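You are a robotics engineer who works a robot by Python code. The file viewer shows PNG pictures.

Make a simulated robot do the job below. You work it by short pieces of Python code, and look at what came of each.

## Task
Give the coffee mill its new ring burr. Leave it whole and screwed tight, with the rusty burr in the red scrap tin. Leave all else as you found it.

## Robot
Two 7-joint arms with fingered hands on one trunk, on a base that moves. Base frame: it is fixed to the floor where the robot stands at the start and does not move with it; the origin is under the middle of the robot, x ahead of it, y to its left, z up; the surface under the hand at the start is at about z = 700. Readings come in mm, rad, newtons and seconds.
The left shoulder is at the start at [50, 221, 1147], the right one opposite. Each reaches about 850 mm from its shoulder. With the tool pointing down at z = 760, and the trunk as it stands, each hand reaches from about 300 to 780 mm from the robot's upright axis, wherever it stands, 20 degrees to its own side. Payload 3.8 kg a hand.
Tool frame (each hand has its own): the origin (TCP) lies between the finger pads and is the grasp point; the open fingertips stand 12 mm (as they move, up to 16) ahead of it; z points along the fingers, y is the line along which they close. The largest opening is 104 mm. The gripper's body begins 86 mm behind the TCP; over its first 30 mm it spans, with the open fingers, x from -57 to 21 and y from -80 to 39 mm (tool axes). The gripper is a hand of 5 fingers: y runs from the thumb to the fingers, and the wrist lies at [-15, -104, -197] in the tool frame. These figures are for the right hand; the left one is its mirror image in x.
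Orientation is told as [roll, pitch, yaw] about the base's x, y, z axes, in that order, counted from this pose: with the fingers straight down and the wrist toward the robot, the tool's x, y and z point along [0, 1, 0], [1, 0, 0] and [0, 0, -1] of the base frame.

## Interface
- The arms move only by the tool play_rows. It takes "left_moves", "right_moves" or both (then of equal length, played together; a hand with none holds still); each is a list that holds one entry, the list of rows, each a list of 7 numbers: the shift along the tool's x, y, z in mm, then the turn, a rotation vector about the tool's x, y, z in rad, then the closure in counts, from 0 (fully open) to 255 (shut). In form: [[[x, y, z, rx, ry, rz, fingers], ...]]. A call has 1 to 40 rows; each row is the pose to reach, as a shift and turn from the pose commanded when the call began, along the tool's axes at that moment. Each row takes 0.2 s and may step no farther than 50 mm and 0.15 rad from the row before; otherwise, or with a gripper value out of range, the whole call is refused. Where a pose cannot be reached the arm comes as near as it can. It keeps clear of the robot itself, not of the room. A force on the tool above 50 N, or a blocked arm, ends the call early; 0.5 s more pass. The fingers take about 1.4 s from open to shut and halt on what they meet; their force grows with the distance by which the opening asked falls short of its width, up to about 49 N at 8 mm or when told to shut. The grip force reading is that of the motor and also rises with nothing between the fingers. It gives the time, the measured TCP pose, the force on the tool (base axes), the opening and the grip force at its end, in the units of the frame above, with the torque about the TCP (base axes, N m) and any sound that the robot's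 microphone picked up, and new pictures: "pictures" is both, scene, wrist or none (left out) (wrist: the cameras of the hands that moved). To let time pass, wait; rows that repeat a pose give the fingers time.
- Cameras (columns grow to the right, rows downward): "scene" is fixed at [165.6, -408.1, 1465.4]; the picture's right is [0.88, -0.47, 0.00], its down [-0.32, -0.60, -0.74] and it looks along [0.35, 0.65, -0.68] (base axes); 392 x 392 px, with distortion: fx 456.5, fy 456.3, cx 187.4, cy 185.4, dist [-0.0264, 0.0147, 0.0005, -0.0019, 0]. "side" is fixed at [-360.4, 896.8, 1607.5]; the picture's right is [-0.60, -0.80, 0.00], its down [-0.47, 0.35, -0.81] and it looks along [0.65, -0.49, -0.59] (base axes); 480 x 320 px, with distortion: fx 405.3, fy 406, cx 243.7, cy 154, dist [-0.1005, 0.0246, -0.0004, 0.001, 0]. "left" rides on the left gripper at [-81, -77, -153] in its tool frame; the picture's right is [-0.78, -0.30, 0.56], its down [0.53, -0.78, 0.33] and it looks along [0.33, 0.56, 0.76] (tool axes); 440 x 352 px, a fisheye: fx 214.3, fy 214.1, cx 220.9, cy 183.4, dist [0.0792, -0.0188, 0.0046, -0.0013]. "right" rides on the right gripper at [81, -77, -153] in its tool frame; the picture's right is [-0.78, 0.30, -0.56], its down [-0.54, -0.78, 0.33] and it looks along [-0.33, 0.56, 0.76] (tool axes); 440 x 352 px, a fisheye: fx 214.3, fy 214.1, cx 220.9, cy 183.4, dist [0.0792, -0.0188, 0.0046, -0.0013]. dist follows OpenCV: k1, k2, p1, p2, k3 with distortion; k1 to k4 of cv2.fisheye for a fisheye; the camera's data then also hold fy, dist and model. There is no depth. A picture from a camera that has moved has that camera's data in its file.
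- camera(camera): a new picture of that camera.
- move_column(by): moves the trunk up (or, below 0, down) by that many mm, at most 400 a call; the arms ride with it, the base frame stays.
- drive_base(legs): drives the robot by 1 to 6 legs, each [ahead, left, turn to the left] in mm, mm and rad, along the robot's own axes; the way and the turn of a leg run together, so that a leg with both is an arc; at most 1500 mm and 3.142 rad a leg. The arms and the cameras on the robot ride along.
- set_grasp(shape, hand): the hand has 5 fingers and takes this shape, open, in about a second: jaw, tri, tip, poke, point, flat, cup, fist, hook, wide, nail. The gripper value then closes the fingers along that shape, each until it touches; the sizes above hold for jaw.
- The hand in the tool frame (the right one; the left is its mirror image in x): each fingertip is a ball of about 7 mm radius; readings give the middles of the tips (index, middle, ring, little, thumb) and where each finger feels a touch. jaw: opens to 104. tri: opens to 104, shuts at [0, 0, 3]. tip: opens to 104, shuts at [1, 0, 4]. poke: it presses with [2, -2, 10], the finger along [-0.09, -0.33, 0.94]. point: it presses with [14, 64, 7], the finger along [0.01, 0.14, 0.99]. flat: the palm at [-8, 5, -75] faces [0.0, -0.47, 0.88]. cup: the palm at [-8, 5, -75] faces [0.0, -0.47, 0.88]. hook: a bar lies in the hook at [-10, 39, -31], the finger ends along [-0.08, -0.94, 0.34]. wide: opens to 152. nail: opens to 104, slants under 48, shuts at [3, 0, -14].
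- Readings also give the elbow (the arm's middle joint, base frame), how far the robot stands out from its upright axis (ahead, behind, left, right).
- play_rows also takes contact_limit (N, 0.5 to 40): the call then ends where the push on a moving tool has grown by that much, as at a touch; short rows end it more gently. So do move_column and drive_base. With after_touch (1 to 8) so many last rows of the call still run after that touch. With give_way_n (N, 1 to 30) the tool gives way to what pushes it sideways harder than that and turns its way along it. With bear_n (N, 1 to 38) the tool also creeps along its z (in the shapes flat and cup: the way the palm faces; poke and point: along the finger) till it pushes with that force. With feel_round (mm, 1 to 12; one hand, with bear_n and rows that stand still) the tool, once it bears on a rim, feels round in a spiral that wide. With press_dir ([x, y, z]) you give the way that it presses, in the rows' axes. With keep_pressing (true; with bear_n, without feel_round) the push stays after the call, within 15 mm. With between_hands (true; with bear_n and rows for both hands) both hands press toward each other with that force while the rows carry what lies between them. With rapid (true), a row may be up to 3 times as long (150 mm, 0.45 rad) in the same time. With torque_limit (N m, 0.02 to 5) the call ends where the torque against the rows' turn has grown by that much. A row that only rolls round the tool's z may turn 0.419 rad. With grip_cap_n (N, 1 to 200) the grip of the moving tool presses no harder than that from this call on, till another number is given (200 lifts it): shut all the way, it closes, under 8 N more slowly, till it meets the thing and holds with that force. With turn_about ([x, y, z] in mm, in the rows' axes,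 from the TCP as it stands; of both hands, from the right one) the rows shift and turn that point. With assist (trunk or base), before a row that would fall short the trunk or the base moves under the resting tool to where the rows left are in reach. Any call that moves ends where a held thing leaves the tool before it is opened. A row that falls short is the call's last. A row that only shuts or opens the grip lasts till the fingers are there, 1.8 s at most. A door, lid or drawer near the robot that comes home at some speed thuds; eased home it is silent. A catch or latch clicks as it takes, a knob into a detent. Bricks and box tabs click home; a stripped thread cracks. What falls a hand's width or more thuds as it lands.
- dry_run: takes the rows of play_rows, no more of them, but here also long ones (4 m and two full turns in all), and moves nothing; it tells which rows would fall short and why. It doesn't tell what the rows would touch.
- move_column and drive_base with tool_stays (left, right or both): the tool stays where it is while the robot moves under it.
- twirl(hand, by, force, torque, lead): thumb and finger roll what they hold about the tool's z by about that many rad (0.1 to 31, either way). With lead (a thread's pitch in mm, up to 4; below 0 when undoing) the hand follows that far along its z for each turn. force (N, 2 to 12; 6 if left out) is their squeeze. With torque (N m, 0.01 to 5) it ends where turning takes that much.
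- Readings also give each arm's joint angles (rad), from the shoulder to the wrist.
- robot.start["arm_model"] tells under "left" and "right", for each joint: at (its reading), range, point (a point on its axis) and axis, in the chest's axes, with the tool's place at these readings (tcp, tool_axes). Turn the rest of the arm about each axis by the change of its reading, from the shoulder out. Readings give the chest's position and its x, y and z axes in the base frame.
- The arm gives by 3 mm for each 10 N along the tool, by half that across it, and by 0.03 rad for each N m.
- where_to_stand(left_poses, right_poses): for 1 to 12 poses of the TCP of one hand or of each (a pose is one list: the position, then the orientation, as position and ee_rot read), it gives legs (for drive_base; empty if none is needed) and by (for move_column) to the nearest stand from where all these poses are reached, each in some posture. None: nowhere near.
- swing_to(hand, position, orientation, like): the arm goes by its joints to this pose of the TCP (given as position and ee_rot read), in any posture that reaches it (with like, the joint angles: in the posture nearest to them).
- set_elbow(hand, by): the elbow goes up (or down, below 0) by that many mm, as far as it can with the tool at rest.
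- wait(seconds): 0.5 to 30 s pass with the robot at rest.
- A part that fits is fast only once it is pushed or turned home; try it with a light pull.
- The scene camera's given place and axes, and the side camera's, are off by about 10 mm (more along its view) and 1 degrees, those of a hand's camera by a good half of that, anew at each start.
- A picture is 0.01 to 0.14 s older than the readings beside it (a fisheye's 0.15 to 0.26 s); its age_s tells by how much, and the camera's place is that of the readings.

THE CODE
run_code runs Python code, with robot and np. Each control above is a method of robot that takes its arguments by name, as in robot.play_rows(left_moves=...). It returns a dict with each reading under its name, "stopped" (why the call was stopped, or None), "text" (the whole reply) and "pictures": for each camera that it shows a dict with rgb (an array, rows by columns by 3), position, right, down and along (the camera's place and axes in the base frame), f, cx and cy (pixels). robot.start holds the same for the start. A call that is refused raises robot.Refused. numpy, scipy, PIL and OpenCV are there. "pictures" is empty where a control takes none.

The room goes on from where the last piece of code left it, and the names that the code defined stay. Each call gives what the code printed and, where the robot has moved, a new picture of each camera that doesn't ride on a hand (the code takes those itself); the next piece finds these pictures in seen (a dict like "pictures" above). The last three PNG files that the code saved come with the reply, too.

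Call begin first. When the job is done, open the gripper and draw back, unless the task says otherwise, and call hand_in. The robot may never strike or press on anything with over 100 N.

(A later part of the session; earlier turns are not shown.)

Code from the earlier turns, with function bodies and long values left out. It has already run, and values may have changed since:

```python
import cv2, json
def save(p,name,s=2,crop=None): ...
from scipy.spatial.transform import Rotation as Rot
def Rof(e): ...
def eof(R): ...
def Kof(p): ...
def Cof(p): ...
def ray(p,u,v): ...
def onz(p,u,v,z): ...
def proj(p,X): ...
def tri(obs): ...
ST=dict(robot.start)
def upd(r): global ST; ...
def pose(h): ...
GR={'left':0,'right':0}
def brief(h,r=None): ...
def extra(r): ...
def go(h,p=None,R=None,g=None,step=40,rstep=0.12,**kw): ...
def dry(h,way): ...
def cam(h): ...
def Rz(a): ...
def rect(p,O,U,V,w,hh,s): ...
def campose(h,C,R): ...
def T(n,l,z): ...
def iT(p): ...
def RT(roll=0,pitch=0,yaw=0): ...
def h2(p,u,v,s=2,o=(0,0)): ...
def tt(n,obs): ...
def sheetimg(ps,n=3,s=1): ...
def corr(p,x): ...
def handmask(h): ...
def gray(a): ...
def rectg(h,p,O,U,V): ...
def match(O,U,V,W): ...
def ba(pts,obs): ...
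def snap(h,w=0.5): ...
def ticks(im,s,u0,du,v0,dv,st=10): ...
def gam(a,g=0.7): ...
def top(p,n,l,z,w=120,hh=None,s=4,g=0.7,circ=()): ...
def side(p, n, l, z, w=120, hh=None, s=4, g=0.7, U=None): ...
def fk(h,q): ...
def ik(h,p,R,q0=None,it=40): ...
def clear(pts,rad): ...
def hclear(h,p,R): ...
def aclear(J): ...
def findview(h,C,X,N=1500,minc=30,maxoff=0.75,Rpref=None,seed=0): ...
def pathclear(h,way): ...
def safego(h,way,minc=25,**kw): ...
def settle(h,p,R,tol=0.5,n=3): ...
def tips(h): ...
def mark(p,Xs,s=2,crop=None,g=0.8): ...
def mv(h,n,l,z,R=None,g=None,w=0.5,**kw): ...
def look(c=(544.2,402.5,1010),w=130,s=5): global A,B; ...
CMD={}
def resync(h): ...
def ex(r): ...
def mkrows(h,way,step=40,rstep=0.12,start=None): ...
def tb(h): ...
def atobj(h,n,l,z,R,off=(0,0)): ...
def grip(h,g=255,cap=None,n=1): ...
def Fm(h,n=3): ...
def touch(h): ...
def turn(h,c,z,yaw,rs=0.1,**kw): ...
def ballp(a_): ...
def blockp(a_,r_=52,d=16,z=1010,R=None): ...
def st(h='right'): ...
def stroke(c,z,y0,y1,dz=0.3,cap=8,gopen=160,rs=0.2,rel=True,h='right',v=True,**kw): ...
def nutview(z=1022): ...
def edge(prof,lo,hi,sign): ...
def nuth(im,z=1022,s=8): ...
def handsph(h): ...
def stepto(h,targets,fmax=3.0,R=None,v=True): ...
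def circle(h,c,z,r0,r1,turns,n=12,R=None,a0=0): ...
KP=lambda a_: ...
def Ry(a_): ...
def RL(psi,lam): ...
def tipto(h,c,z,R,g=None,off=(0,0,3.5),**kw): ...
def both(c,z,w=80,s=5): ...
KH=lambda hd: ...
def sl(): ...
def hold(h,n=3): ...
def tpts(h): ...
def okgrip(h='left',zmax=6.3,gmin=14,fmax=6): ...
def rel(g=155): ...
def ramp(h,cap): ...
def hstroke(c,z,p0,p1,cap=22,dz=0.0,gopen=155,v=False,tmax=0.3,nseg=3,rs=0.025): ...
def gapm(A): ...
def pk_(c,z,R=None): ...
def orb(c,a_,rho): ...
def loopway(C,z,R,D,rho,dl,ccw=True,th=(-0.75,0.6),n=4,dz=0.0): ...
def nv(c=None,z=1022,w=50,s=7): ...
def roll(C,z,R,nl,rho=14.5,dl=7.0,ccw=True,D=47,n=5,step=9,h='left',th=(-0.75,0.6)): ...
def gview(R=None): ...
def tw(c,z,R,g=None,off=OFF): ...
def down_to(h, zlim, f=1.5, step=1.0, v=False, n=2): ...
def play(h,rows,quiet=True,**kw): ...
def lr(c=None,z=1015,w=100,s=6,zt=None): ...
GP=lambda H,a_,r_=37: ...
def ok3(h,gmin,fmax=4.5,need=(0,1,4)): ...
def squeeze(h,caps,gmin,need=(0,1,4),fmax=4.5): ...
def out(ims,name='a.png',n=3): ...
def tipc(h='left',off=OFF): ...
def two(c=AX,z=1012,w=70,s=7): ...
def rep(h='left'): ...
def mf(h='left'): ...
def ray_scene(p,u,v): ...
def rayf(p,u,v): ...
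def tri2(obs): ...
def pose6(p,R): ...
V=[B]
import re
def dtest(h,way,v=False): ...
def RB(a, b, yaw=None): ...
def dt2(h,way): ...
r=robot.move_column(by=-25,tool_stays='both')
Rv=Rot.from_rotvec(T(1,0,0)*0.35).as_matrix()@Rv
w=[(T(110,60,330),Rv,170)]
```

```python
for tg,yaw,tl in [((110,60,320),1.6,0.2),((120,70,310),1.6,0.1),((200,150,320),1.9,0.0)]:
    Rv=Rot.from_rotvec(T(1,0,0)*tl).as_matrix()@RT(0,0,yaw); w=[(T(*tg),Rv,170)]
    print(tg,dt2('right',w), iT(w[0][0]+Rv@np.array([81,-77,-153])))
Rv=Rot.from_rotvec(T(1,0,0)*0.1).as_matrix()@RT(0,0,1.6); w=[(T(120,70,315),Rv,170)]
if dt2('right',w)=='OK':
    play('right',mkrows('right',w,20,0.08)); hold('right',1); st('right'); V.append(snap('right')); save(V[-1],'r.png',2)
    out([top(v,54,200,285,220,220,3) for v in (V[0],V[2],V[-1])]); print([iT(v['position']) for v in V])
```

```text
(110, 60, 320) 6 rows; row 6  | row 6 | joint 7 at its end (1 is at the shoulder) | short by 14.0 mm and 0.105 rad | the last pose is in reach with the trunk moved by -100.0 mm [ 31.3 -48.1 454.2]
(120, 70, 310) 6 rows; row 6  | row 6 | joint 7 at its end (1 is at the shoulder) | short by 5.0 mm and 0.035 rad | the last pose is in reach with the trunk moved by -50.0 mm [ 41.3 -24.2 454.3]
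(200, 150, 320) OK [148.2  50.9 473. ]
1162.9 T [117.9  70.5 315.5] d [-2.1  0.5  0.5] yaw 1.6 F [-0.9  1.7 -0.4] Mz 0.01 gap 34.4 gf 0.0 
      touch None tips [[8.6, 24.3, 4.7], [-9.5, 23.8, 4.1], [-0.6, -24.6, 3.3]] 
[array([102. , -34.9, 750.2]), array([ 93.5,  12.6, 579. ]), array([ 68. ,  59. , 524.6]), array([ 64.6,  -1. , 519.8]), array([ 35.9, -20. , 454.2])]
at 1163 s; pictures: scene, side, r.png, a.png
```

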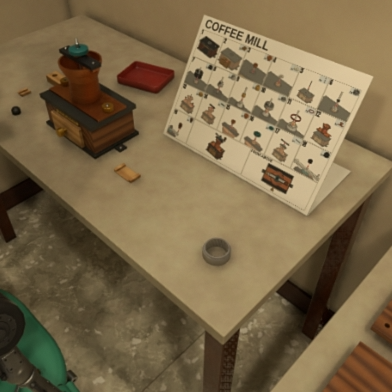

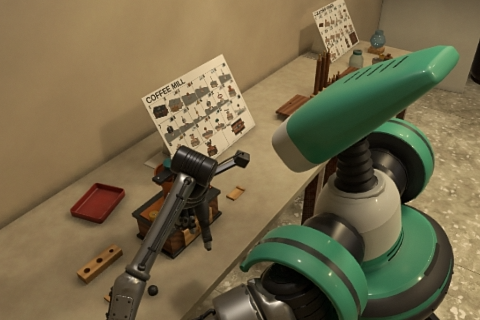

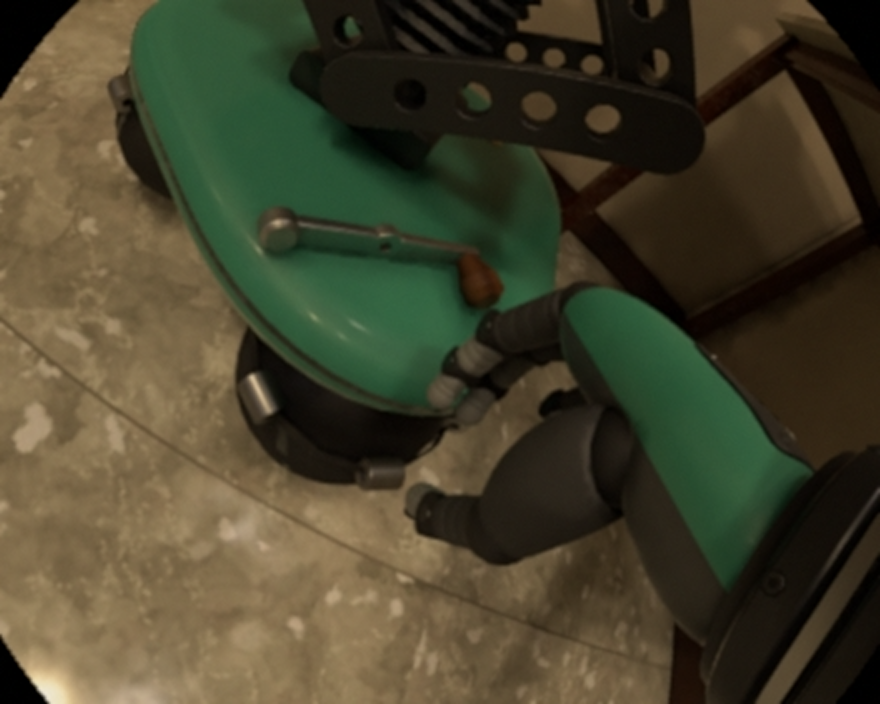

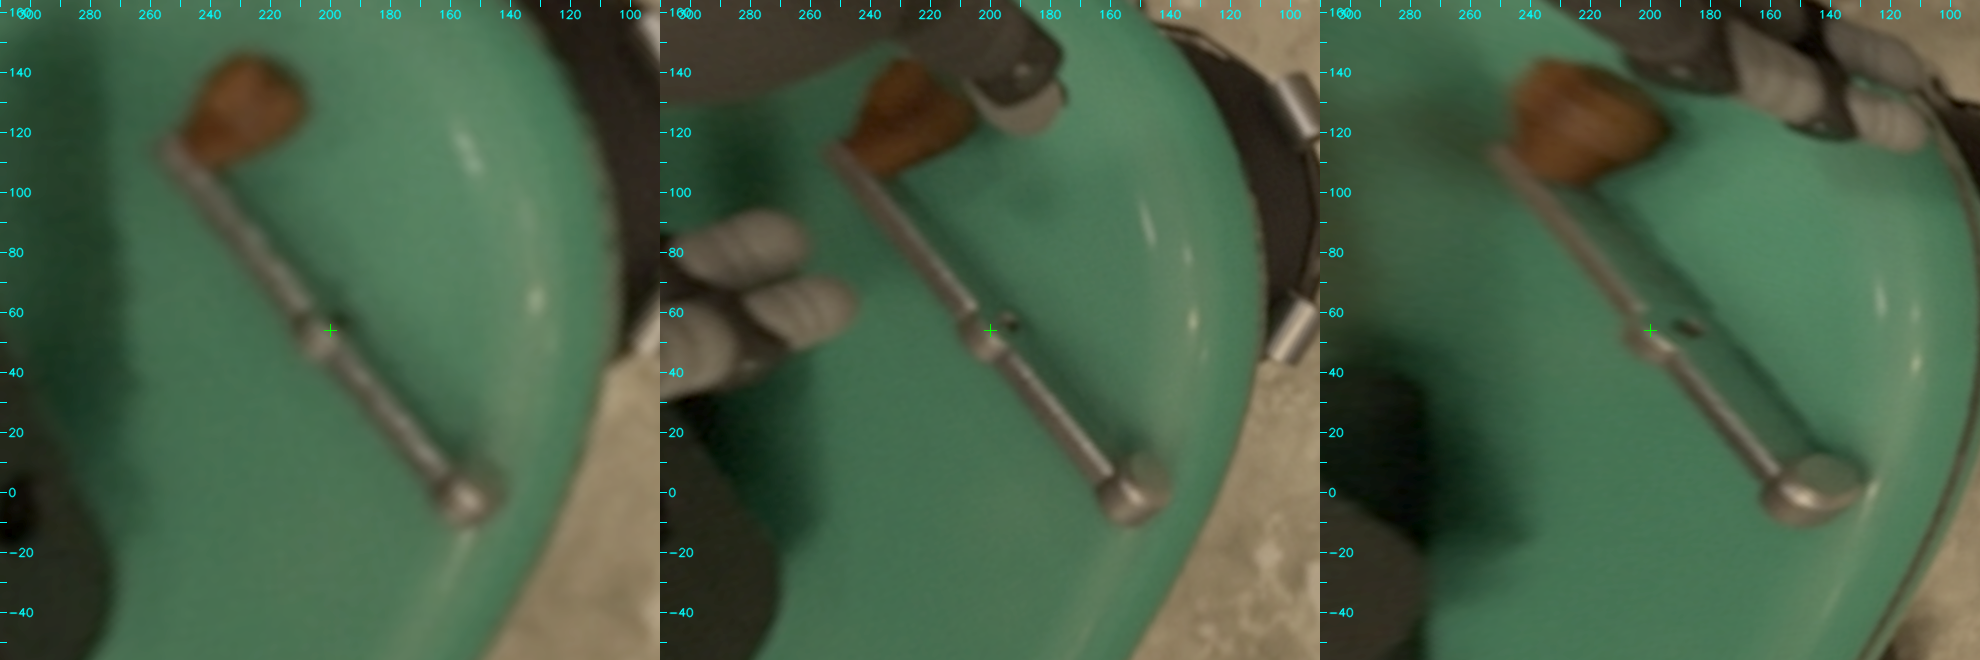

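```python
hdg=0.705; HB=np.array([53.1,203.3])
go('right',T(90,110,340),RB(0,0),170,step=20,rstep=0.1); hold('right',1); st('right'); print(ST['right_joint angles'])
for a,b in [(0,0),(0.07,0),(-0.07,0),(0,0.08)]:
    R=RB(a,b)
    for z in (305,279,274):
        print(a,b,z,dt2('right',[(T(65,160,315),R,170),(T(*HB,305),R,170),(T(*HB,z),R,170)]))
```

```text
1165.4 T [ 89.5 109.  339.8] d [-0.5 -1.  -0.2] yaw 2.28 F [ 1.  -0.3 -0.2] Mz 0.0 gap 34.4 gf 0.0 
      touch None tips [[8.6, 24.3, 4.7], [-9.5, 23.8, 4.1], [-0.6, -24.6, 3.3]] 
[-0.161, 0.473, -0.305, 1.073, 1.087, -1.112, -2.627]
0 0 305 OK
0 0 279 OK
0 0 274 7 rows; row 7  | row 7 | BODY | short by 3.0 mm and 0.0 rad | no clear posture reaches the last pose from here
0.07 0 305 OK
0.07 0 279 OK
0.07 0 274 7 rows; row 7  | row 7 | BODY | short by 5.0 mm and 0.0 rad | no clear posture reaches the last pose from here
-0.07 0 305 6 rows; row 5, 6  | row 5 | BODY | short by 6.0 mm and 0.0 rad | no clear posture reaches the last pose from here
-0.07 0 279 7 rows; row 5, 6, 7  | row 5 | BODY | short by 6.0 mm and 0.0 rad | another posture of the arm reaches the last pose
-0.07 0 274 7 rows; row 5, 6, 7  | row 5 | BODY | short by 6.0 mm and 0.0 rad | no clear posture reaches the last pose from here
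0 0.08 305 OK
0 0.08 279 OK
0 0.08 274 7 rows; row 7  | row 7 | BODY | short by 3.0 mm and 0.0 rad | no clear posture reaches the last pose from here
at 1165 s; pictures: scene, side
```

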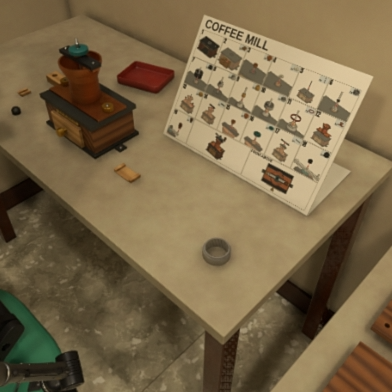

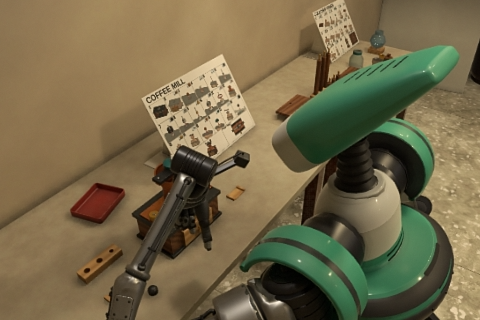

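```python
RK=RB(0.03,0)
play('right',mkrows('right',[(T(65,160,316),RK,170),(T(*HB,306),RK,170)],10,0.08)); hold('right',2); st('right')
B=snap('right'); U=T(np.cos(hdg),np.sin(hdg),0)
def tipsT(h):
    p,R=pose(h); return [iT(p+R@np.array(t)) for t in ST[h+'_fingertips']]
print([tipsT('right')[i] for i in (0,1,4)])
out([top(B,*HB,275,120,120,5), side(B,*HB,280,120,120,5,U=U)]); save(B,'r.png',2)
```

```text
1168.7 T [ 52.3 204.1 306.1] d [-0.8  0.8  0.1] yaw 2.28 F [0.8 0.3 0.3] Mz 0.02 gap 34.4 gf 0.0 
      touch None tips [[8.6, 24.3, 4.7], [-9.5, 23.8, 4.1], [-0.6, -24.6, 3.3]] 
[array([ 30. , 217. , 302.3]), array([ 44.1, 228.3, 302.9]), array([ 68.7, 185.7, 301.9])]
at 1169 s; pictures: scene, side, a.png, r.png
```

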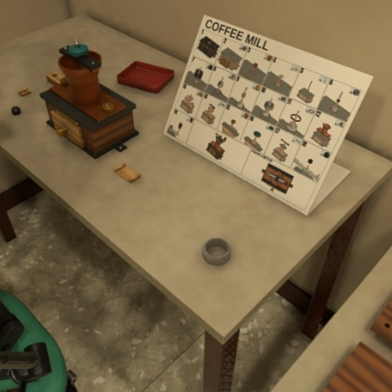

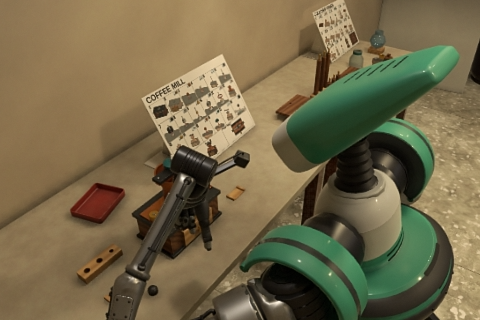

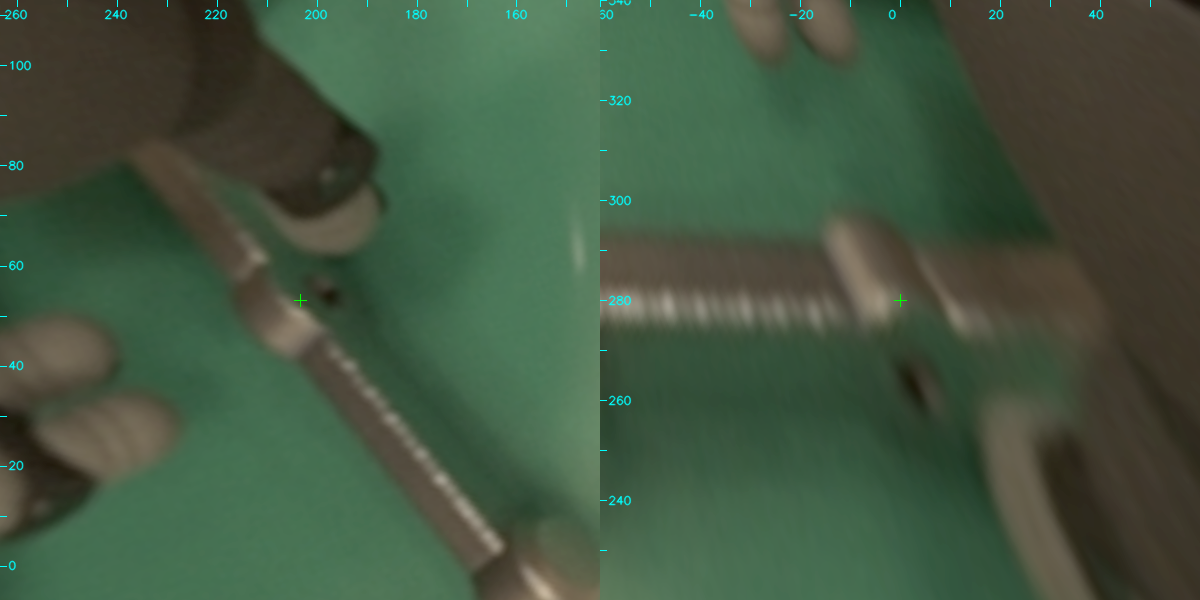

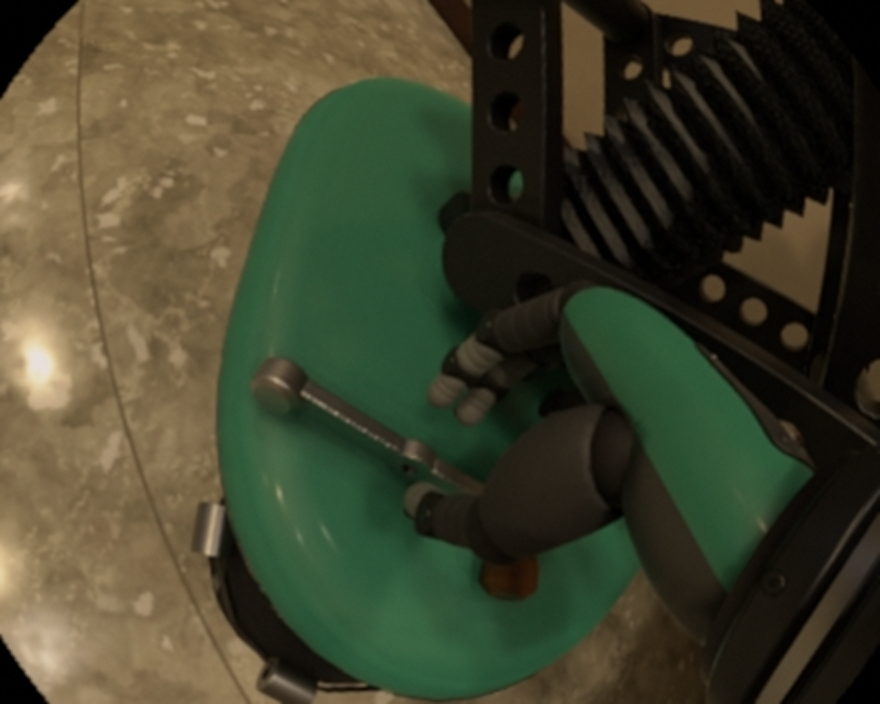

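```python
HB=np.array([52.6,202.3])
go('right',T(*HB,288),RK,170,step=4); hold('right',2); st('right')
for z in (284,281,279):
    go('right',T(*HB,z),RK,170,step=2); hold('right',3); print(z,iT(pose('right')[0]),mf('right'))
    if np.linalg.norm(mf('right'))>2: break
B=snap('right'); print([tipsT('right')[i] for i in (0,1,4)])
out([top(B,*HB,275,100,100,6)]); save(B,'r.png',2)
```

```text
1171.2 T [ 52.8 203.1 287.1] d [ 0.2  0.8 -0.9] yaw 2.28 F [-0.3 -0.1  0.5] Mz 0.0 gap 34.4 gf 0.0 
      touch None tips [[8.6, 24.3, 4.7], [-9.5, 23.8, 4.1], [-0.6, -24.6, 3.3]] 
284 [ 50.9 202.7 284.1] [-0.   0.2 -0.1]
281 [ 52.2 203.7 281.4] [ 0.2 -0.1 -0.2]
279 [ 52.2 203.8 279.4] [-0.  -0.1  0.4]
[array([ 29.7, 216.7, 275.6]), array([ 43.8, 228.1, 276.2]), array([ 68.5, 185.5, 275.2])]
at 1176 s; pictures: scene, side, a.png, r.png
```

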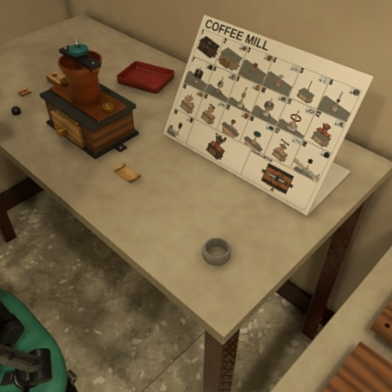

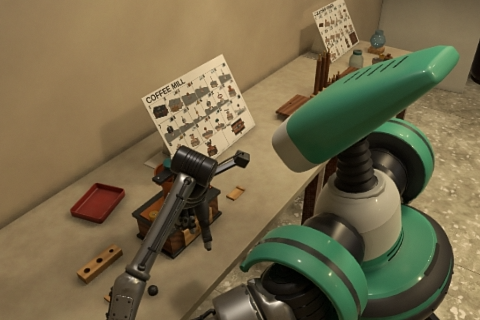

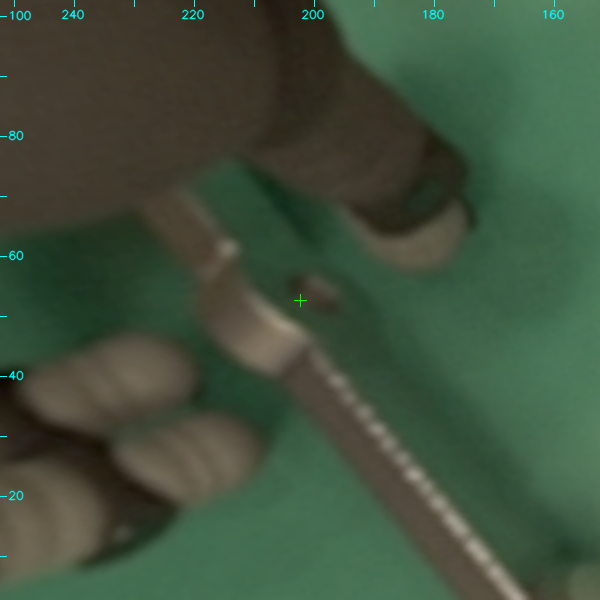

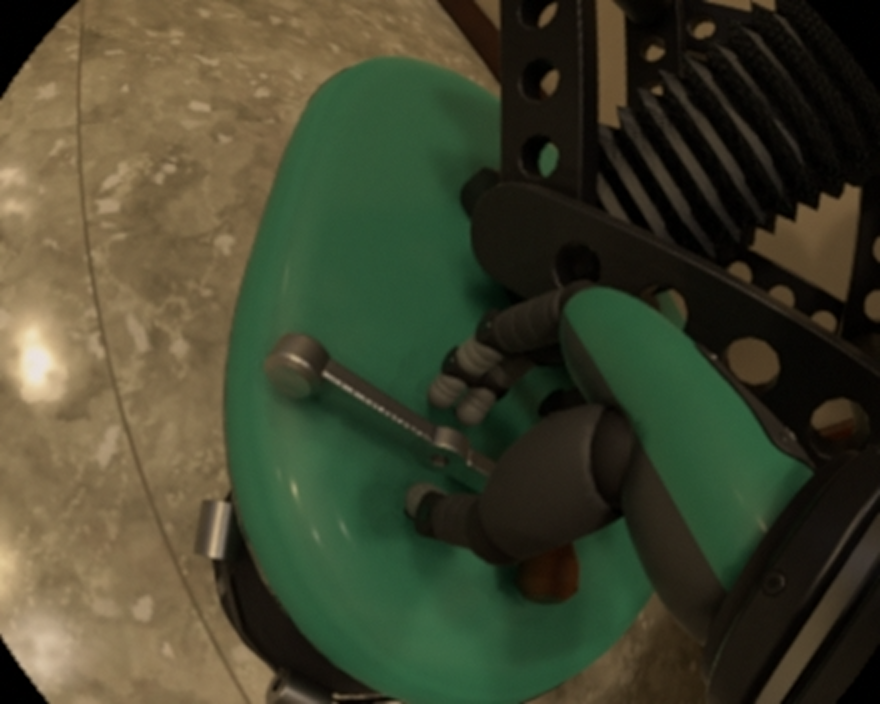

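```python
def repr_(h='right'):
    p,R=pose(h); f=ST[h+'_fingertips']
    print(ST['time_s'],'tcp',iT(p),'d',iT(p-CMD[h][0]),'mF',mf(h),'M',np.round(ST[h+'_moment'],2).tolist(),'gap',ST[h+'_finger_gap'],'gf',ST[h+'_grip_force'],'tips',[f[i] for i in (0,1,4)],'\n     touch',[(i,t) for i,t in enumerate(tpts(h)) if t is not None],ST.get('stopped') or '')
HB=np.array([54.0,202.5])
go('right',T(*HB,277.6),RK,170,step=2); hold('right',3); repr_()
for g in (195,212):
    play('right',[[0,0,0,0,0,0,g]],grip_cap_n=5); hold('right',3); repr_()
    if np.linalg.norm(mf('right'))>3: break
else:
    play('right',[[0,0,0,0,0,0,255]],grip_cap_n=5); hold('right',3); repr_()
B=snap('right',0); out([top(B,*HB,275,100,100,6)]); save(B,'r.png',2)
```

```text
1177.4 tcp [ 54.2 203.7 277.4] d [ 0.2  1.2 -0.2] mF [ 0.1 -0.1  0. ] M [0.03, 0.0, 0.02] gap 34.4 gf 0.0 tips [[8.6, 24.3, 4.7], [-9.5, 23.8, 4.1], [-0.6, -24.6, 3.3]] 
     touch [] 
1179.1 tcp [ 54.2 203.7 277.4] d [ 0.2  1.2 -0.2] mF [-0.2  0.  -0.3] M [-0.01, -0.01, 0.0] gap 24.9 gf 0.2 tips [[7.7, 18.6, 4.4], [-8.6, 19.6, 3.8], [-0.1, -20.1, 2.5]] 
     touch [] 
1181.4 tcp [ 54.3 203.6 277.4] d [ 0.3  1.1 -0.2] mF [-0.3 -0.3  0.3] M [0.01, -0.02, 0.04] gap 17.3 gf 0.1 tips [[7.7, 15.9, 4.3], [-9.2, 15.6, 4.3], [0.3, -17.0, 2.8]] 
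     touch [] 
1183.5 tcp [ 54.2 203.8 277.1] d [ 0.2  1.3 -0.5] mF [ 0.2 -0.3  0.4] M [0.02, 0.01, 0.01] gap 4.2 gf 5.2 tips [[9.1, 8.8, 3.4], [-8.8, 9.1, 4.6], [0.5, -11.4, 3.3]] 
     touch [(0, [9.1, 3.9, 2.6]), (1, [-8.9, 3.8, 3.1]), (4, [1.0, -6.7, 2.0])]
at 1184 s; pictures: scene, side, a.png, r.png
```

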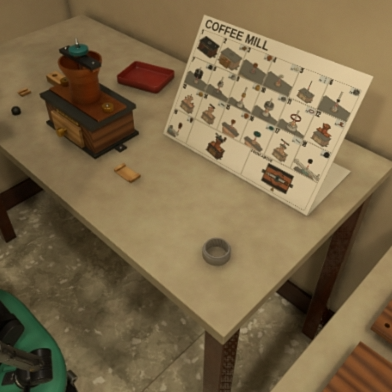

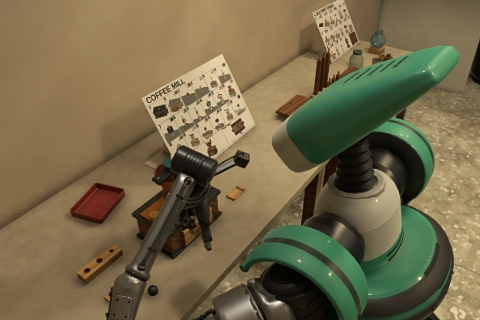

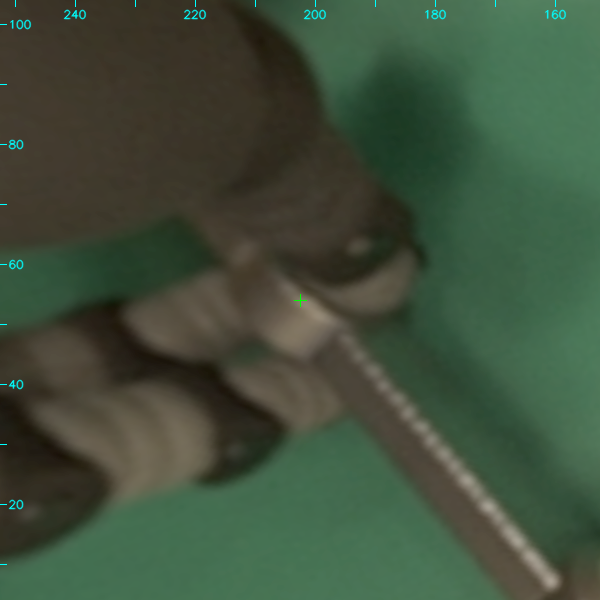

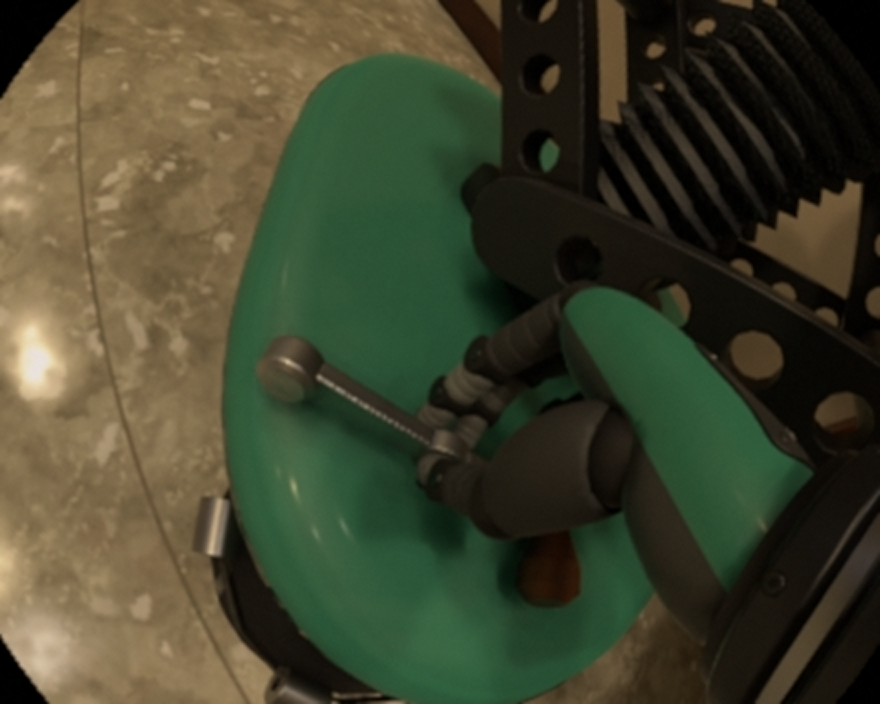

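```python
for c in (8,11):
    play('right',[[0,0,0,0,0,0,255]]*4,grip_cap_n=c); hold('right',3); repr_()
    if not ok3('right',-1,9): break
else:
    P0=snap('right',0)
    go('right',T(*HB,285),RK,None,step=2); hold('right',3); repr_()
    P1=snap('right',0)
    for k in range(2):
        upd(robot.wait(seconds=3)); repr_()
    P2=snap('right',0)
    def crop(p,c=(110,150,310,320),s=3): return gam(cv2.resize(p['rgb'][c[1]:c[3],c[0]:c[2]],None,fx=s,fy=s,interpolation=cv2.INTER_CUBIC),0.7)
    out([crop(P0),crop(P1),crop(P2)])
```

```text
1185.1 tcp [ 54.2 203.8 276.9] d [ 0.2  1.3 -0.7] mF [-0.  -0.5 -0.4] M [-0.02, 0.02, 0.01] gap 4.8 gf 8.3 tips [[9.1, 8.8, 3.4], [-8.8, 9.1, 4.6], [-0.4, -9.3, 2.6]] 
     touch [(0, [9.2, 3.9, 2.8]), (1, [-8.8, 3.4, 2.5]), (4, [1.3, -6.1, 0.6])] 
1186.7 tcp [ 54.2 203.7 276.9] d [ 0.2  1.2 -0.7] mF [-0.1 -0.4  0. ] M [0.0, -0.02, -0.02] gap 3.7 gf 10.9 tips [[9.1, 8.8, 3.4], [-8.8, 9.1, 4.6], [-0.4, -9.3, 2.6]] 
     touch [(0, [9.3, 4.3, 3.0]), (1, [-9.5, 4.4, 3.0]), (4, [1.2, -5.3, 0.7])] 
1188.6 tcp [ 53.9 202.5 285.3] d [-0.1 -0.   0.3] mF [-0.1 -0.  -2.7] M [0.01, 0.02, 0.02] gap 3.7 gf 11.0 tips [[9.1, 8.8, 3.4], [-8.8, 9.1, 4.6], [-0.4, -9.3, 2.6]] 
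     touch [(0, [9.4, 4.2, 2.6]), (1, [-9.4, 3.9, 3.0]), (4, [1.3, -5.8, 0.4])] 
1191.6 tcp [ 53.9 202.5 285.3] d [-0.1 -0.   0.3] mF [ 0.   0.  -2.6] M [-0.02, -0.03, -0.01] gap 3.0 gf 11.0 tips [[7.8, 7.7, 4.4], [-8.2, 9.1, 3.9], [-0.4, -9.3, 2.6]] 
     touch [(0, [7.2, 4.2, 3.3]), (1, [-7.9, 4.8, 3.1]), (4, [1.4, -5.9, 0.1])] 
1194.6 tcp [ 53.9 202.5 285.3] d [-0.1 -0.   0.3] mF [ 0.1 -0.  -2.6] M [-0.01, 0.02, 0.04] gap 3.0 gf 10.9 tips [[7.8, 7.7, 4.4], [-8.2, 9.1, 3.9], [-0.4, -9.3, 2.6]] 
     touch [(0, [8.3, 3.7, 2.4]), (1, [-8.0, 3.7, 3.1]), (4, [1.3, -5.2, 1.3])]
at 1195 s; pictures: scene, side, a.png
```

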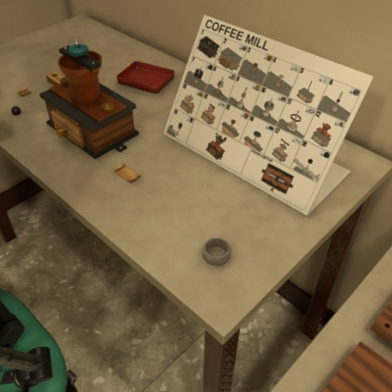

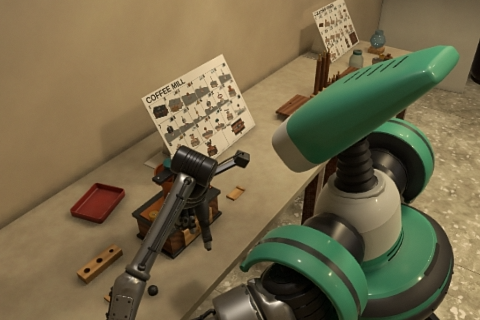

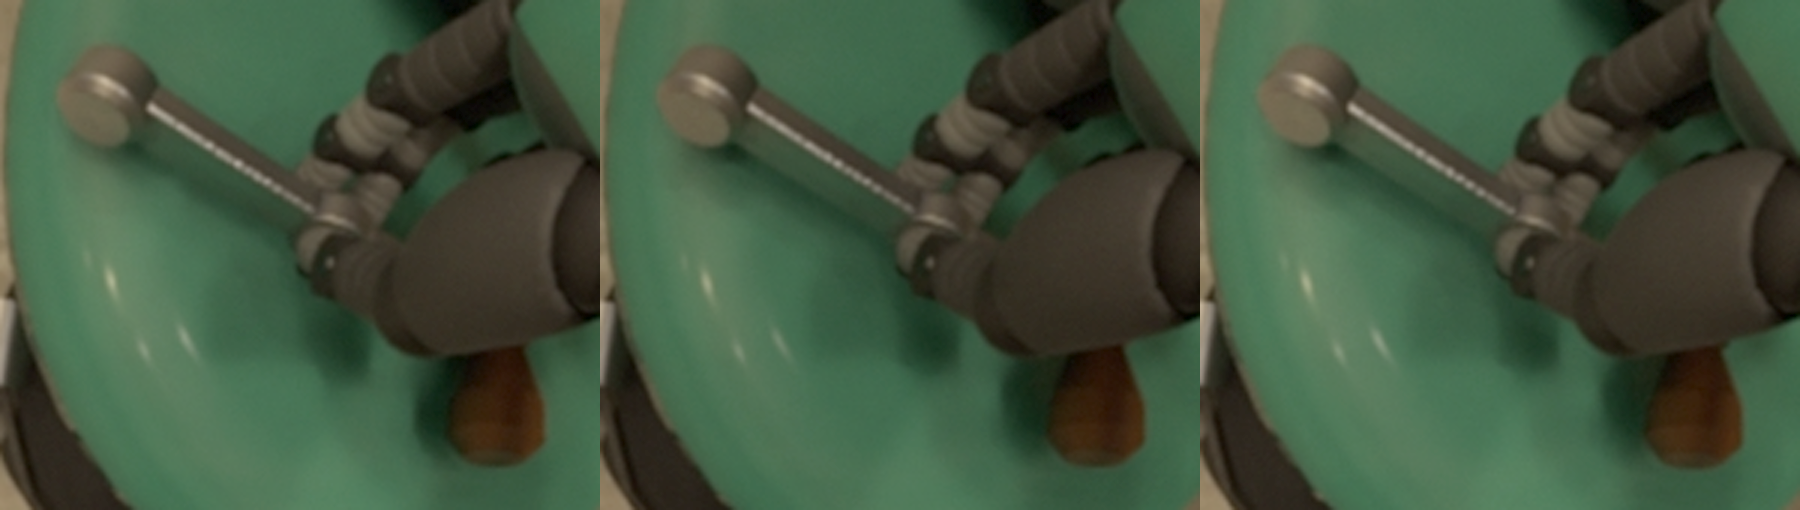

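```python
from scipy.spatial.transform import Slerp
def smooth(h,way,n,g=None):
    # eased rows through waypoints (p,R), n rows
    p0,R0=CMD[h]; P=[p0]+[w[0] for w in way]; Rs=[R0]+[w[1] for w in way]
    d=[0]
    for i in range(1,len(P)): d.append(d[-1]+max(np.linalg.norm(P[i]-P[i-1]),250*np.linalg.norm(Rot.from_matrix(Rs[i]@Rs[i-1].T).as_rotvec()),1e-3))
    d=np.array(d); m=max(2,min(6,n//3)); v=np.minimum(1,np.minimum(np.arange(1,n+1),np.arange(n,0,-1))/(m+0.0)); s=np.cumsum(v); s=s/s[-1]*d[-1]; s[-1]=d[-1]
    sl_=Slerp(d,Rot.from_matrix(np.array(Rs))); P=np.array(P); rows=[]
    for x in s:
        p=np.array([np.interp(x,d,P[:,k]) for k in range(3)]); R=sl_(min(x,d[-1])).as_matrix()
        rows.append(list(map(float,R0.T@(p-p0)))+list(map(float,Rot.from_matrix(R0.T@R).as_rotvec()))+[GR[h] if g is None else g])
    return rows
def dryrows(h,rows): return robot.dry_run(**{h+'_moves':[rows]})['text'].split('\n')[0]
WAY=[(T(66,170,300),RK),(T(95,115,345),RT(0,0,2.2)),(T(160,70,600),RT(0,0,1.7)),(T(230,70,850),RT(0,0,0.9)),(T(450,110,850),RT(0,0,0.3))]
rows=smooth('right',WAY,40); print(np.round(np.linalg.norm(np.diff(np.array(rows)[:,:3],axis=0),axis=1))); print(dryrows('right',rows))
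q=ST['right_joint angles']; p0,R0=CMD['right']
for row in rows[::4]:
    q,e,J=ik('right',p0+R0@row[:3],R0@Rot.from_rotvec(row[3:6]).as_matrix(),q); print(np.round(q,2),round(e,3),iT(J[3][0]),aclear(J))
```

```text
[ 8. 12. 16. 21. 25. 25. 24. 25. 25. 25. 25. 25. 25. 25. 25. 25. 25. 25.
 25. 25. 25. 25. 25. 25. 25. 25. 25. 20. 25. 25. 25. 25. 25. 25. 21. 16.
 12.  8.  4.]
right hand would fall short: row 26, 27, 28, 29, 30, 31, 32, 33 (row 26: joint 4 at its end (1 is at the shoulder); short by 10.0 mm and 0.035 rad; another posture of the arm reaches the last pose; with assist the robot looks for a place from which the rows are in reach)
[-0.   0.2 -0.4  0.7  1.  -0.9 -2.7] 0.0 [ 33.3 116.2 792.7] (np.float64(231.75070853656462), 'table')
[-0.1  0.4 -0.3  0.9  1.1 -1.  -2.6] 0.001 [ 13.3  79.  806.8] (np.float64(215.27180063045876), 'table')
[-0.3  0.6 -0.2  1.3  1.2 -1.1 -2.4] 0.0 [-28.5  25.5 846.8] (np.float64(155.47013727539868), 'table')
[-0.6  0.7  0.   1.7  1.3 -1.2 -2.2] 0.0 [-65.5 -11.2 899. ] (np.float64(115.26885761986537), 'table')
[-0.8  0.7  0.3  2.   1.4 -1.2 -1.9] 0.002 [-92.2 -30.2 950.6] (np.float64(108.46235167557651), 'table')
[-1.   0.7  0.7  2.3  1.6 -1.3 -1.7] 0.001 [-124.2  -19.2  983.8] (np.float64(134.41301510276506), 'table')
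[-1.1  0.6  1.   2.5  1.7 -1.3 -1.3] 0.02 [-143.6   -1.9  993.8] (np.float64(194.04064978551824), 'table')
[-1.   0.7  1.2  2.5  1.9 -1.4 -0.9] 0.109 [-116.8  -28.7  988.9] (np.float64(242.94827877675112), 'table')
[-0.9  1.   1.1  2.5  1.6 -1.1 -0.3] 0.051 [ -36.7  -88.9 1013.2] (np.float64(222.66510586896317), 'table')
[-0.9  1.4  1.   2.4  1.2 -1.   0.3] 0.0 [  51.9 -116.6 1049.3] (np.float64(214.69802169298623), 'table')
at 1195 s; pictures: scene, side
```

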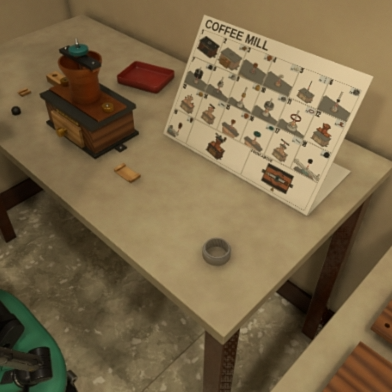

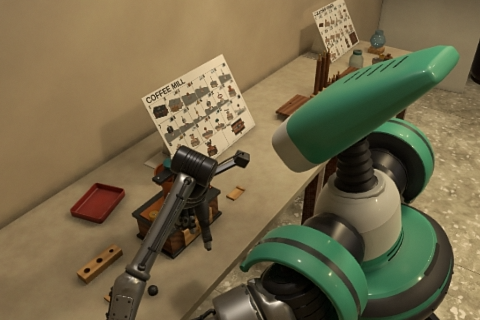

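```python
WAY=[(T(66,170,300),RK),(T(95,115,345),RT(0,0,2.2)),(T(170,58,640),RT(0,0,1.8))]
rows=smooth('right',WAY,22); d=dryrows('right',rows); print(d)
if 'every row' in d:
    play('right',rows); repr_()
    r=robot.move_column(by=175,tool_stays='left'); upd(r); resync('left'); resync('right'); print(r.get('stopped'),iT(ST['chest position']),[l for l in r['text'].split('\n') if 'heard' in l]); repr_()
    WAY=[(T(240,65,860),RT(0,0,1.0)),(T(440,110,850),RT(0,0,0.3)),(T(484,150,825),RT(0,0,0.0))]
    rows=smooth('right',WAY,28); d=dryrows('right',rows); print(d)
    if 'every row' in d and pose('right')[0][2]>800:
        play('right',rows); hold('right',3); repr_()
    B=snap('right',0); save(B,'r.png',2)
```

```text
right hand would fall short: row 9, 10, 11, 12, 13, 14, 15, 16, 17, 18 (row 9: the arm would meet the robot's body; short by 4.0 mm and 0.122 rad; another posture of the arm reaches the last pose; with assist the robot looks for a place from which the rows are in reach)
at 1195 s; pictures: scene, side
```

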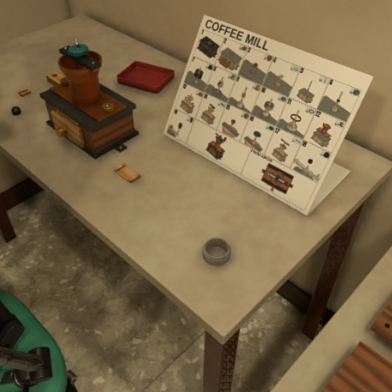

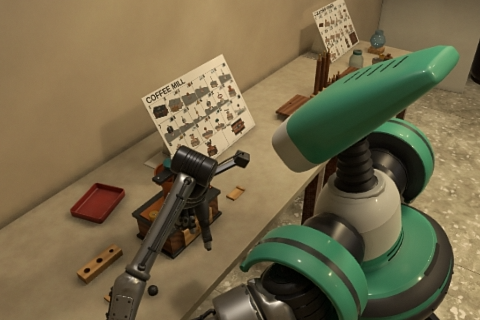

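```python
cands=[[(T(66,170,300),RK),(T(95,110,335),RT(0,0,2.15)),(T(130,70,430),RT(0,0,1.95)),(T(170,45,640),RT(0,0,1.7))],
[(T(66,170,300),RK),(T(95,115,345),RT(0,0,2.2)),(T(160,70,600),RT(0,0,1.7))],
[(T(66,170,300),RK),(T(110,100,335),RT(0,0,2.0)),(T(160,60,430),RT(0,0,1.7)),(T(190,50,640),RT(0,0,1.5))]]
for W in cands:
    for n in (24,30): print(n,dryrows('right',smooth('right',W,n))[:200])
```

```text
24 right hand would fall short: row 10, 11, 12, 13, 14, 15, 16, 17, 18, 19 (row 10: the arm would meet the robot's body; short by 5.0 mm and 0.14 rad; another posture of the arm reaches the last pose; wi
30 right hand would fall short: row 12, 13, 14, 15, 16, 17, 18, 19, 20, 21, 22, 23, 24 (row 12: the arm would meet the robot's body; short by 2.0 mm and 0.087 rad; another posture of the arm reaches the 
24 right hand would fall short: row 10, 11, 12, 13, 14, 15, 16, 17, 18, 19, 20, 21 (row 10: the arm would meet the robot's body; short by 3.0 mm and 0.105 rad; another posture of the arm reaches the last
30 right hand would fall short: row 12, 13, 14, 15, 16, 17, 18, 19, 20, 21, 22, 23, 24, 25, 26 (row 12: the arm would meet the robot's body; short by 2.0 mm and 0.052 rad; another posture of the arm reac
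24 right hand would fall short: row 11, 12, 13, 14, 15, 16 (row 11: the arm would meet the robot's body; short by 4.0 mm and 0.122 rad; another posture of the arm reaches the last pose; with assist the r
30 right hand would fall short: row 14, 15, 16, 17, 18, 19, 20 (row 14: the arm would meet the robot's body; short by 8.0 mm and 0.192 rad; another posture of the arm reaches the last pose; with assist t
at 1195 s; pictures: scene, side
```

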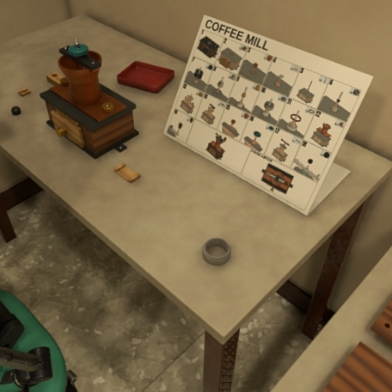

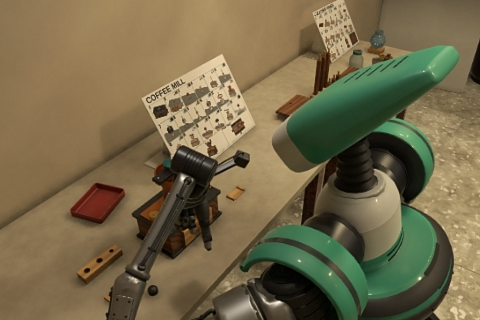

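```python
WAY=[(T(66,170,300),RK),(T(100,110,340),RT(0,0,2.15))]
rows=smooth('right',WAY,12); d=dryrows('right',rows); print(d)
if 'every row' in d:
    play('right',rows); hold('right',2); repr_(); print(ST['right_joint angles'],iT(ST['right_elbow']))
    WAY=[(T(130,80,430),RT(0,0,2.0)),(T(170,58,640),RT(0,0,1.8))]
    print(dryrows('right',smooth('right',WAY,20))[:250])
```

```text
right hand would fall short: row 7, 8, 9, 10, 11, 12 (row 7: the arm would meet the robot's body; short by 6.0 mm and 0.192 rad; no clear posture reaches the last pose from here; it does with the base 71.0 mm ahead and 71.0 to the left; it does with the tool turned by [0.244, 0.087, 0.0] rad about the base axes; with assist the robot looks for a place from which the rows are in reach)
at 1195 s; pictures: scene, side
```

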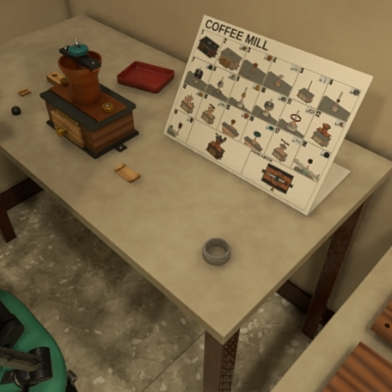

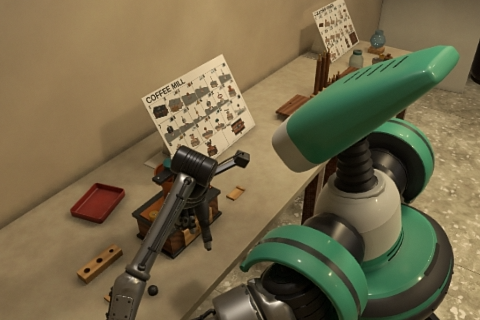

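```python
print(ST['right_joint angles'],iT(ST['right_elbow']),iT(CMD['right'][0]),iT(ST['chest position']))
for tg,R in [((54,202,285),RK),((66,170,300),RK),((80,140,320),RK),((100,110,340),RK),((100,110,340),RT(0,0,2.15)),((60,110,340),RK),((40,100,340),RK),((130,130,340),RK)]:
    print(tg,dryrows('right',mkrows('right',[(T(*tg),R,None)],20,0.1))[:330])
```

```text
[-0.014, 0.232, -0.4, 0.705, 1.031, -0.942, -2.709] [ 33.8 118.  793.7] [ 54.  202.5 285. ] [  36.8  395.7 1085.9]
(54, 202, 285) every row is in reach
(66, 170, 300) every row is in reach
(80, 140, 320) every row is in reach
(100, 110, 340) every row is in reach
(100, 110, 340) right hand would fall short: row 11, 12, 13, 14, 15, 16, 17, 18, 19, 20, 21, 22, 23, 24, 25 (row 11: the arm would meet the robot's body; short by 6.0 mm and 0.122 rad; no clear posture reaches the last pose from here; it does with the base 71.0 mm ahead and 71.0 to the left; it does with the tool turned by [0.244, 0.087, 0.0] r
(60, 110, 340) every row is in reach
(40, 100, 340) every row is in reach
(130, 130, 340) every row is in reach
at 1195 s; pictures: scene, side
```

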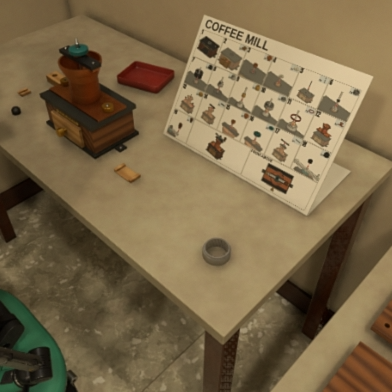

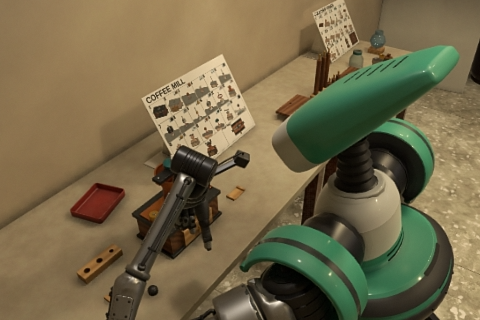

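```python
import types
used={}
for nm,f in list(globals().items()):
    if isinstance(f,types.FunctionType):
        def names(c):
            s=set(c.co_names)
            for k in c.co_consts:
                if isinstance(k,types.CodeType): s|=names(k)
            return s
        for g_ in names(f.__code__):
            if g_ in globals() and not callable(globals()[g_]) and not isinstance(globals()[g_],types.ModuleType): used.setdefault(g_,[]).append(nm)
print({k:v[:6] for k,v in used.items()})
R0=np.array([[0,1,0],[1,0,0],[0,0,-1.]])
print(np.round(Rot.from_matrix(pose('right')[1]@CMD['right'][1].T).as_rotvec(),3), np.round(Rot.from_matrix(RT(0,0,2.276)@RK.T).as_rotvec(),3))
```

```text
{'R0': ['Rof', 'eof'], 'ST': ['upd', 'pose', 'brief', 'fk', 'ik', 'pathclear'], 'CMD': ['mkrows', 'tb', 'resync', 'st', 'sl', 'down_to'], 'STD': ['extra', 'play', 'mv', 'ex'], 'robot': ['dry', 'cam', 'snap', 'safego', 'settle', 'mv'], 'CT': ['campose', 'findview'], 'YT': ['T', 'iT', 'RT', 'clear', 'findview', 'tb'], 'XC': ['snap', 'rectg', 'ba'], 'LV': ['handmask', 'findview'], 'RV': ['handmask', 'findview'], 'MK': ['rectg', 'findview'], 'views': ['match', 'ba'], 'SCL': ['ba'], 'EN': ['top', 'two'], 'EL': ['top'], 'EZ': ['side', 'RB', 'down_to'], 'AM': ['fk', 'ik'], 'SHAPE': ['handsph'], 'TL': ['clear'], 'SV': ['clear'], 'SU': ['clear'], 'BOX': ['clear'], 'A': ['look'], 'B': ['look'], 'GR': ['_mk', 'Fm', 'hold', '_play', 'smooth'], 'AX': ['ballp', 'blockp', 'nutview', 'KP', 'KH', 'rel'], 'hdg': ['RB'], 'TIPL': ['blockp', 'pk_'], 'OFF': ['hstroke'], 'LAM': ['hstroke'], 'PICS': ['rel', 'nv'], 'RO': ['pk_'], 'C0': ['gview'], 'ZR': ['gview'], 'RH': ['gview']}
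[0. 0. 0.] [-0. -0.  0.]
at 1195 s; pictures: none, as the robot has not moved
```

```python
WAY=[(T(66,170,300),RK),(T(95,115,345),RT(0,0,2.2)),(T(170,58,640),RT(0,0,1.8))]
rows=smooth('right',WAY,22); d=dryrows('right',rows); print(d)
if 'every row' in d:
    play('right',rows); repr_()
    r=robot.move_column(by=175,tool_stays='left'); upd(r); resync('left'); resync('right'); print(r.get('stopped'),iT(ST['chest position']),[l for l in r['text'].split('\n') if 'heard' in l]); repr_()
    WAY=[(T(240,65,860),RT(0,0,1.0)),(T(440,110,850),RT(0,0,0.3)),(T(484,150,825),RT(0,0,0.0))]
    rows=smooth('right',WAY,28); d=dryrows('right',rows); print(d)
    if 'every row' in d and pose('right')[0][2]>800:
        play('right',rows); hold('right',3); repr_()
    B=snap('right',0); save(B,'r.png',2)
```

```text
every row is in reach
1199.5 tcp [170.2  57.2 639.3] d [ 0.2 -0.8 -0.7] mF [ 0.1 -0.  -2.6] M [0.01, 0.04, 0.0] gap 2.0 gf 11.5 tips [[9.4, 7.5, 4.3], [-9.3, 9.0, 4.2], [-0.4, -9.3, 2.6]] 
     touch [(0, [9.6, 3.7, 3.4]), (1, [-9.5, 4.0, 3.3]), (4, [0.7, -5.3, 2.6])] 
None [ -15.4  394.  1263.5] []
1202.6 tcp [170.6  56.4 813.4] d [0. 0. 0.] mF [ 0.1 -0.  -2.6] M [0.01, -0.01, 0.03] gap 2.0 gf 11.5 tips [[9.4, 7.5, 4.3], [-9.3, 9.0, 4.2], [-0.4, -9.3, 2.6]] 
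     touch [(0, [9.2, 3.9, 3.6]), (1, [-9.5, 4.4, 3.3]), (4, [0.6, -6.4, 1.8])] 
every row is in reach
1209.3 tcp [484.3 147.7 824.4] d [ 0.3 -2.3 -0.6] mF [ 0.2  0.2 -2.5] M [0.02, 0.04, 0.04] gap 2.1 gf 11.1 tips [[9.4, 7.5, 4.3], [-8.0, 8.5, 3.5], [0.3, -10.4, 3.4]] 
     touch [(0, [8.6, 3.9, 2.8]), (1, [-7.9, 4.2, 2.6]), (4, [1.6, -5.6, 2.1])]
at 1209 s; pictures: scene, side, r.png
```

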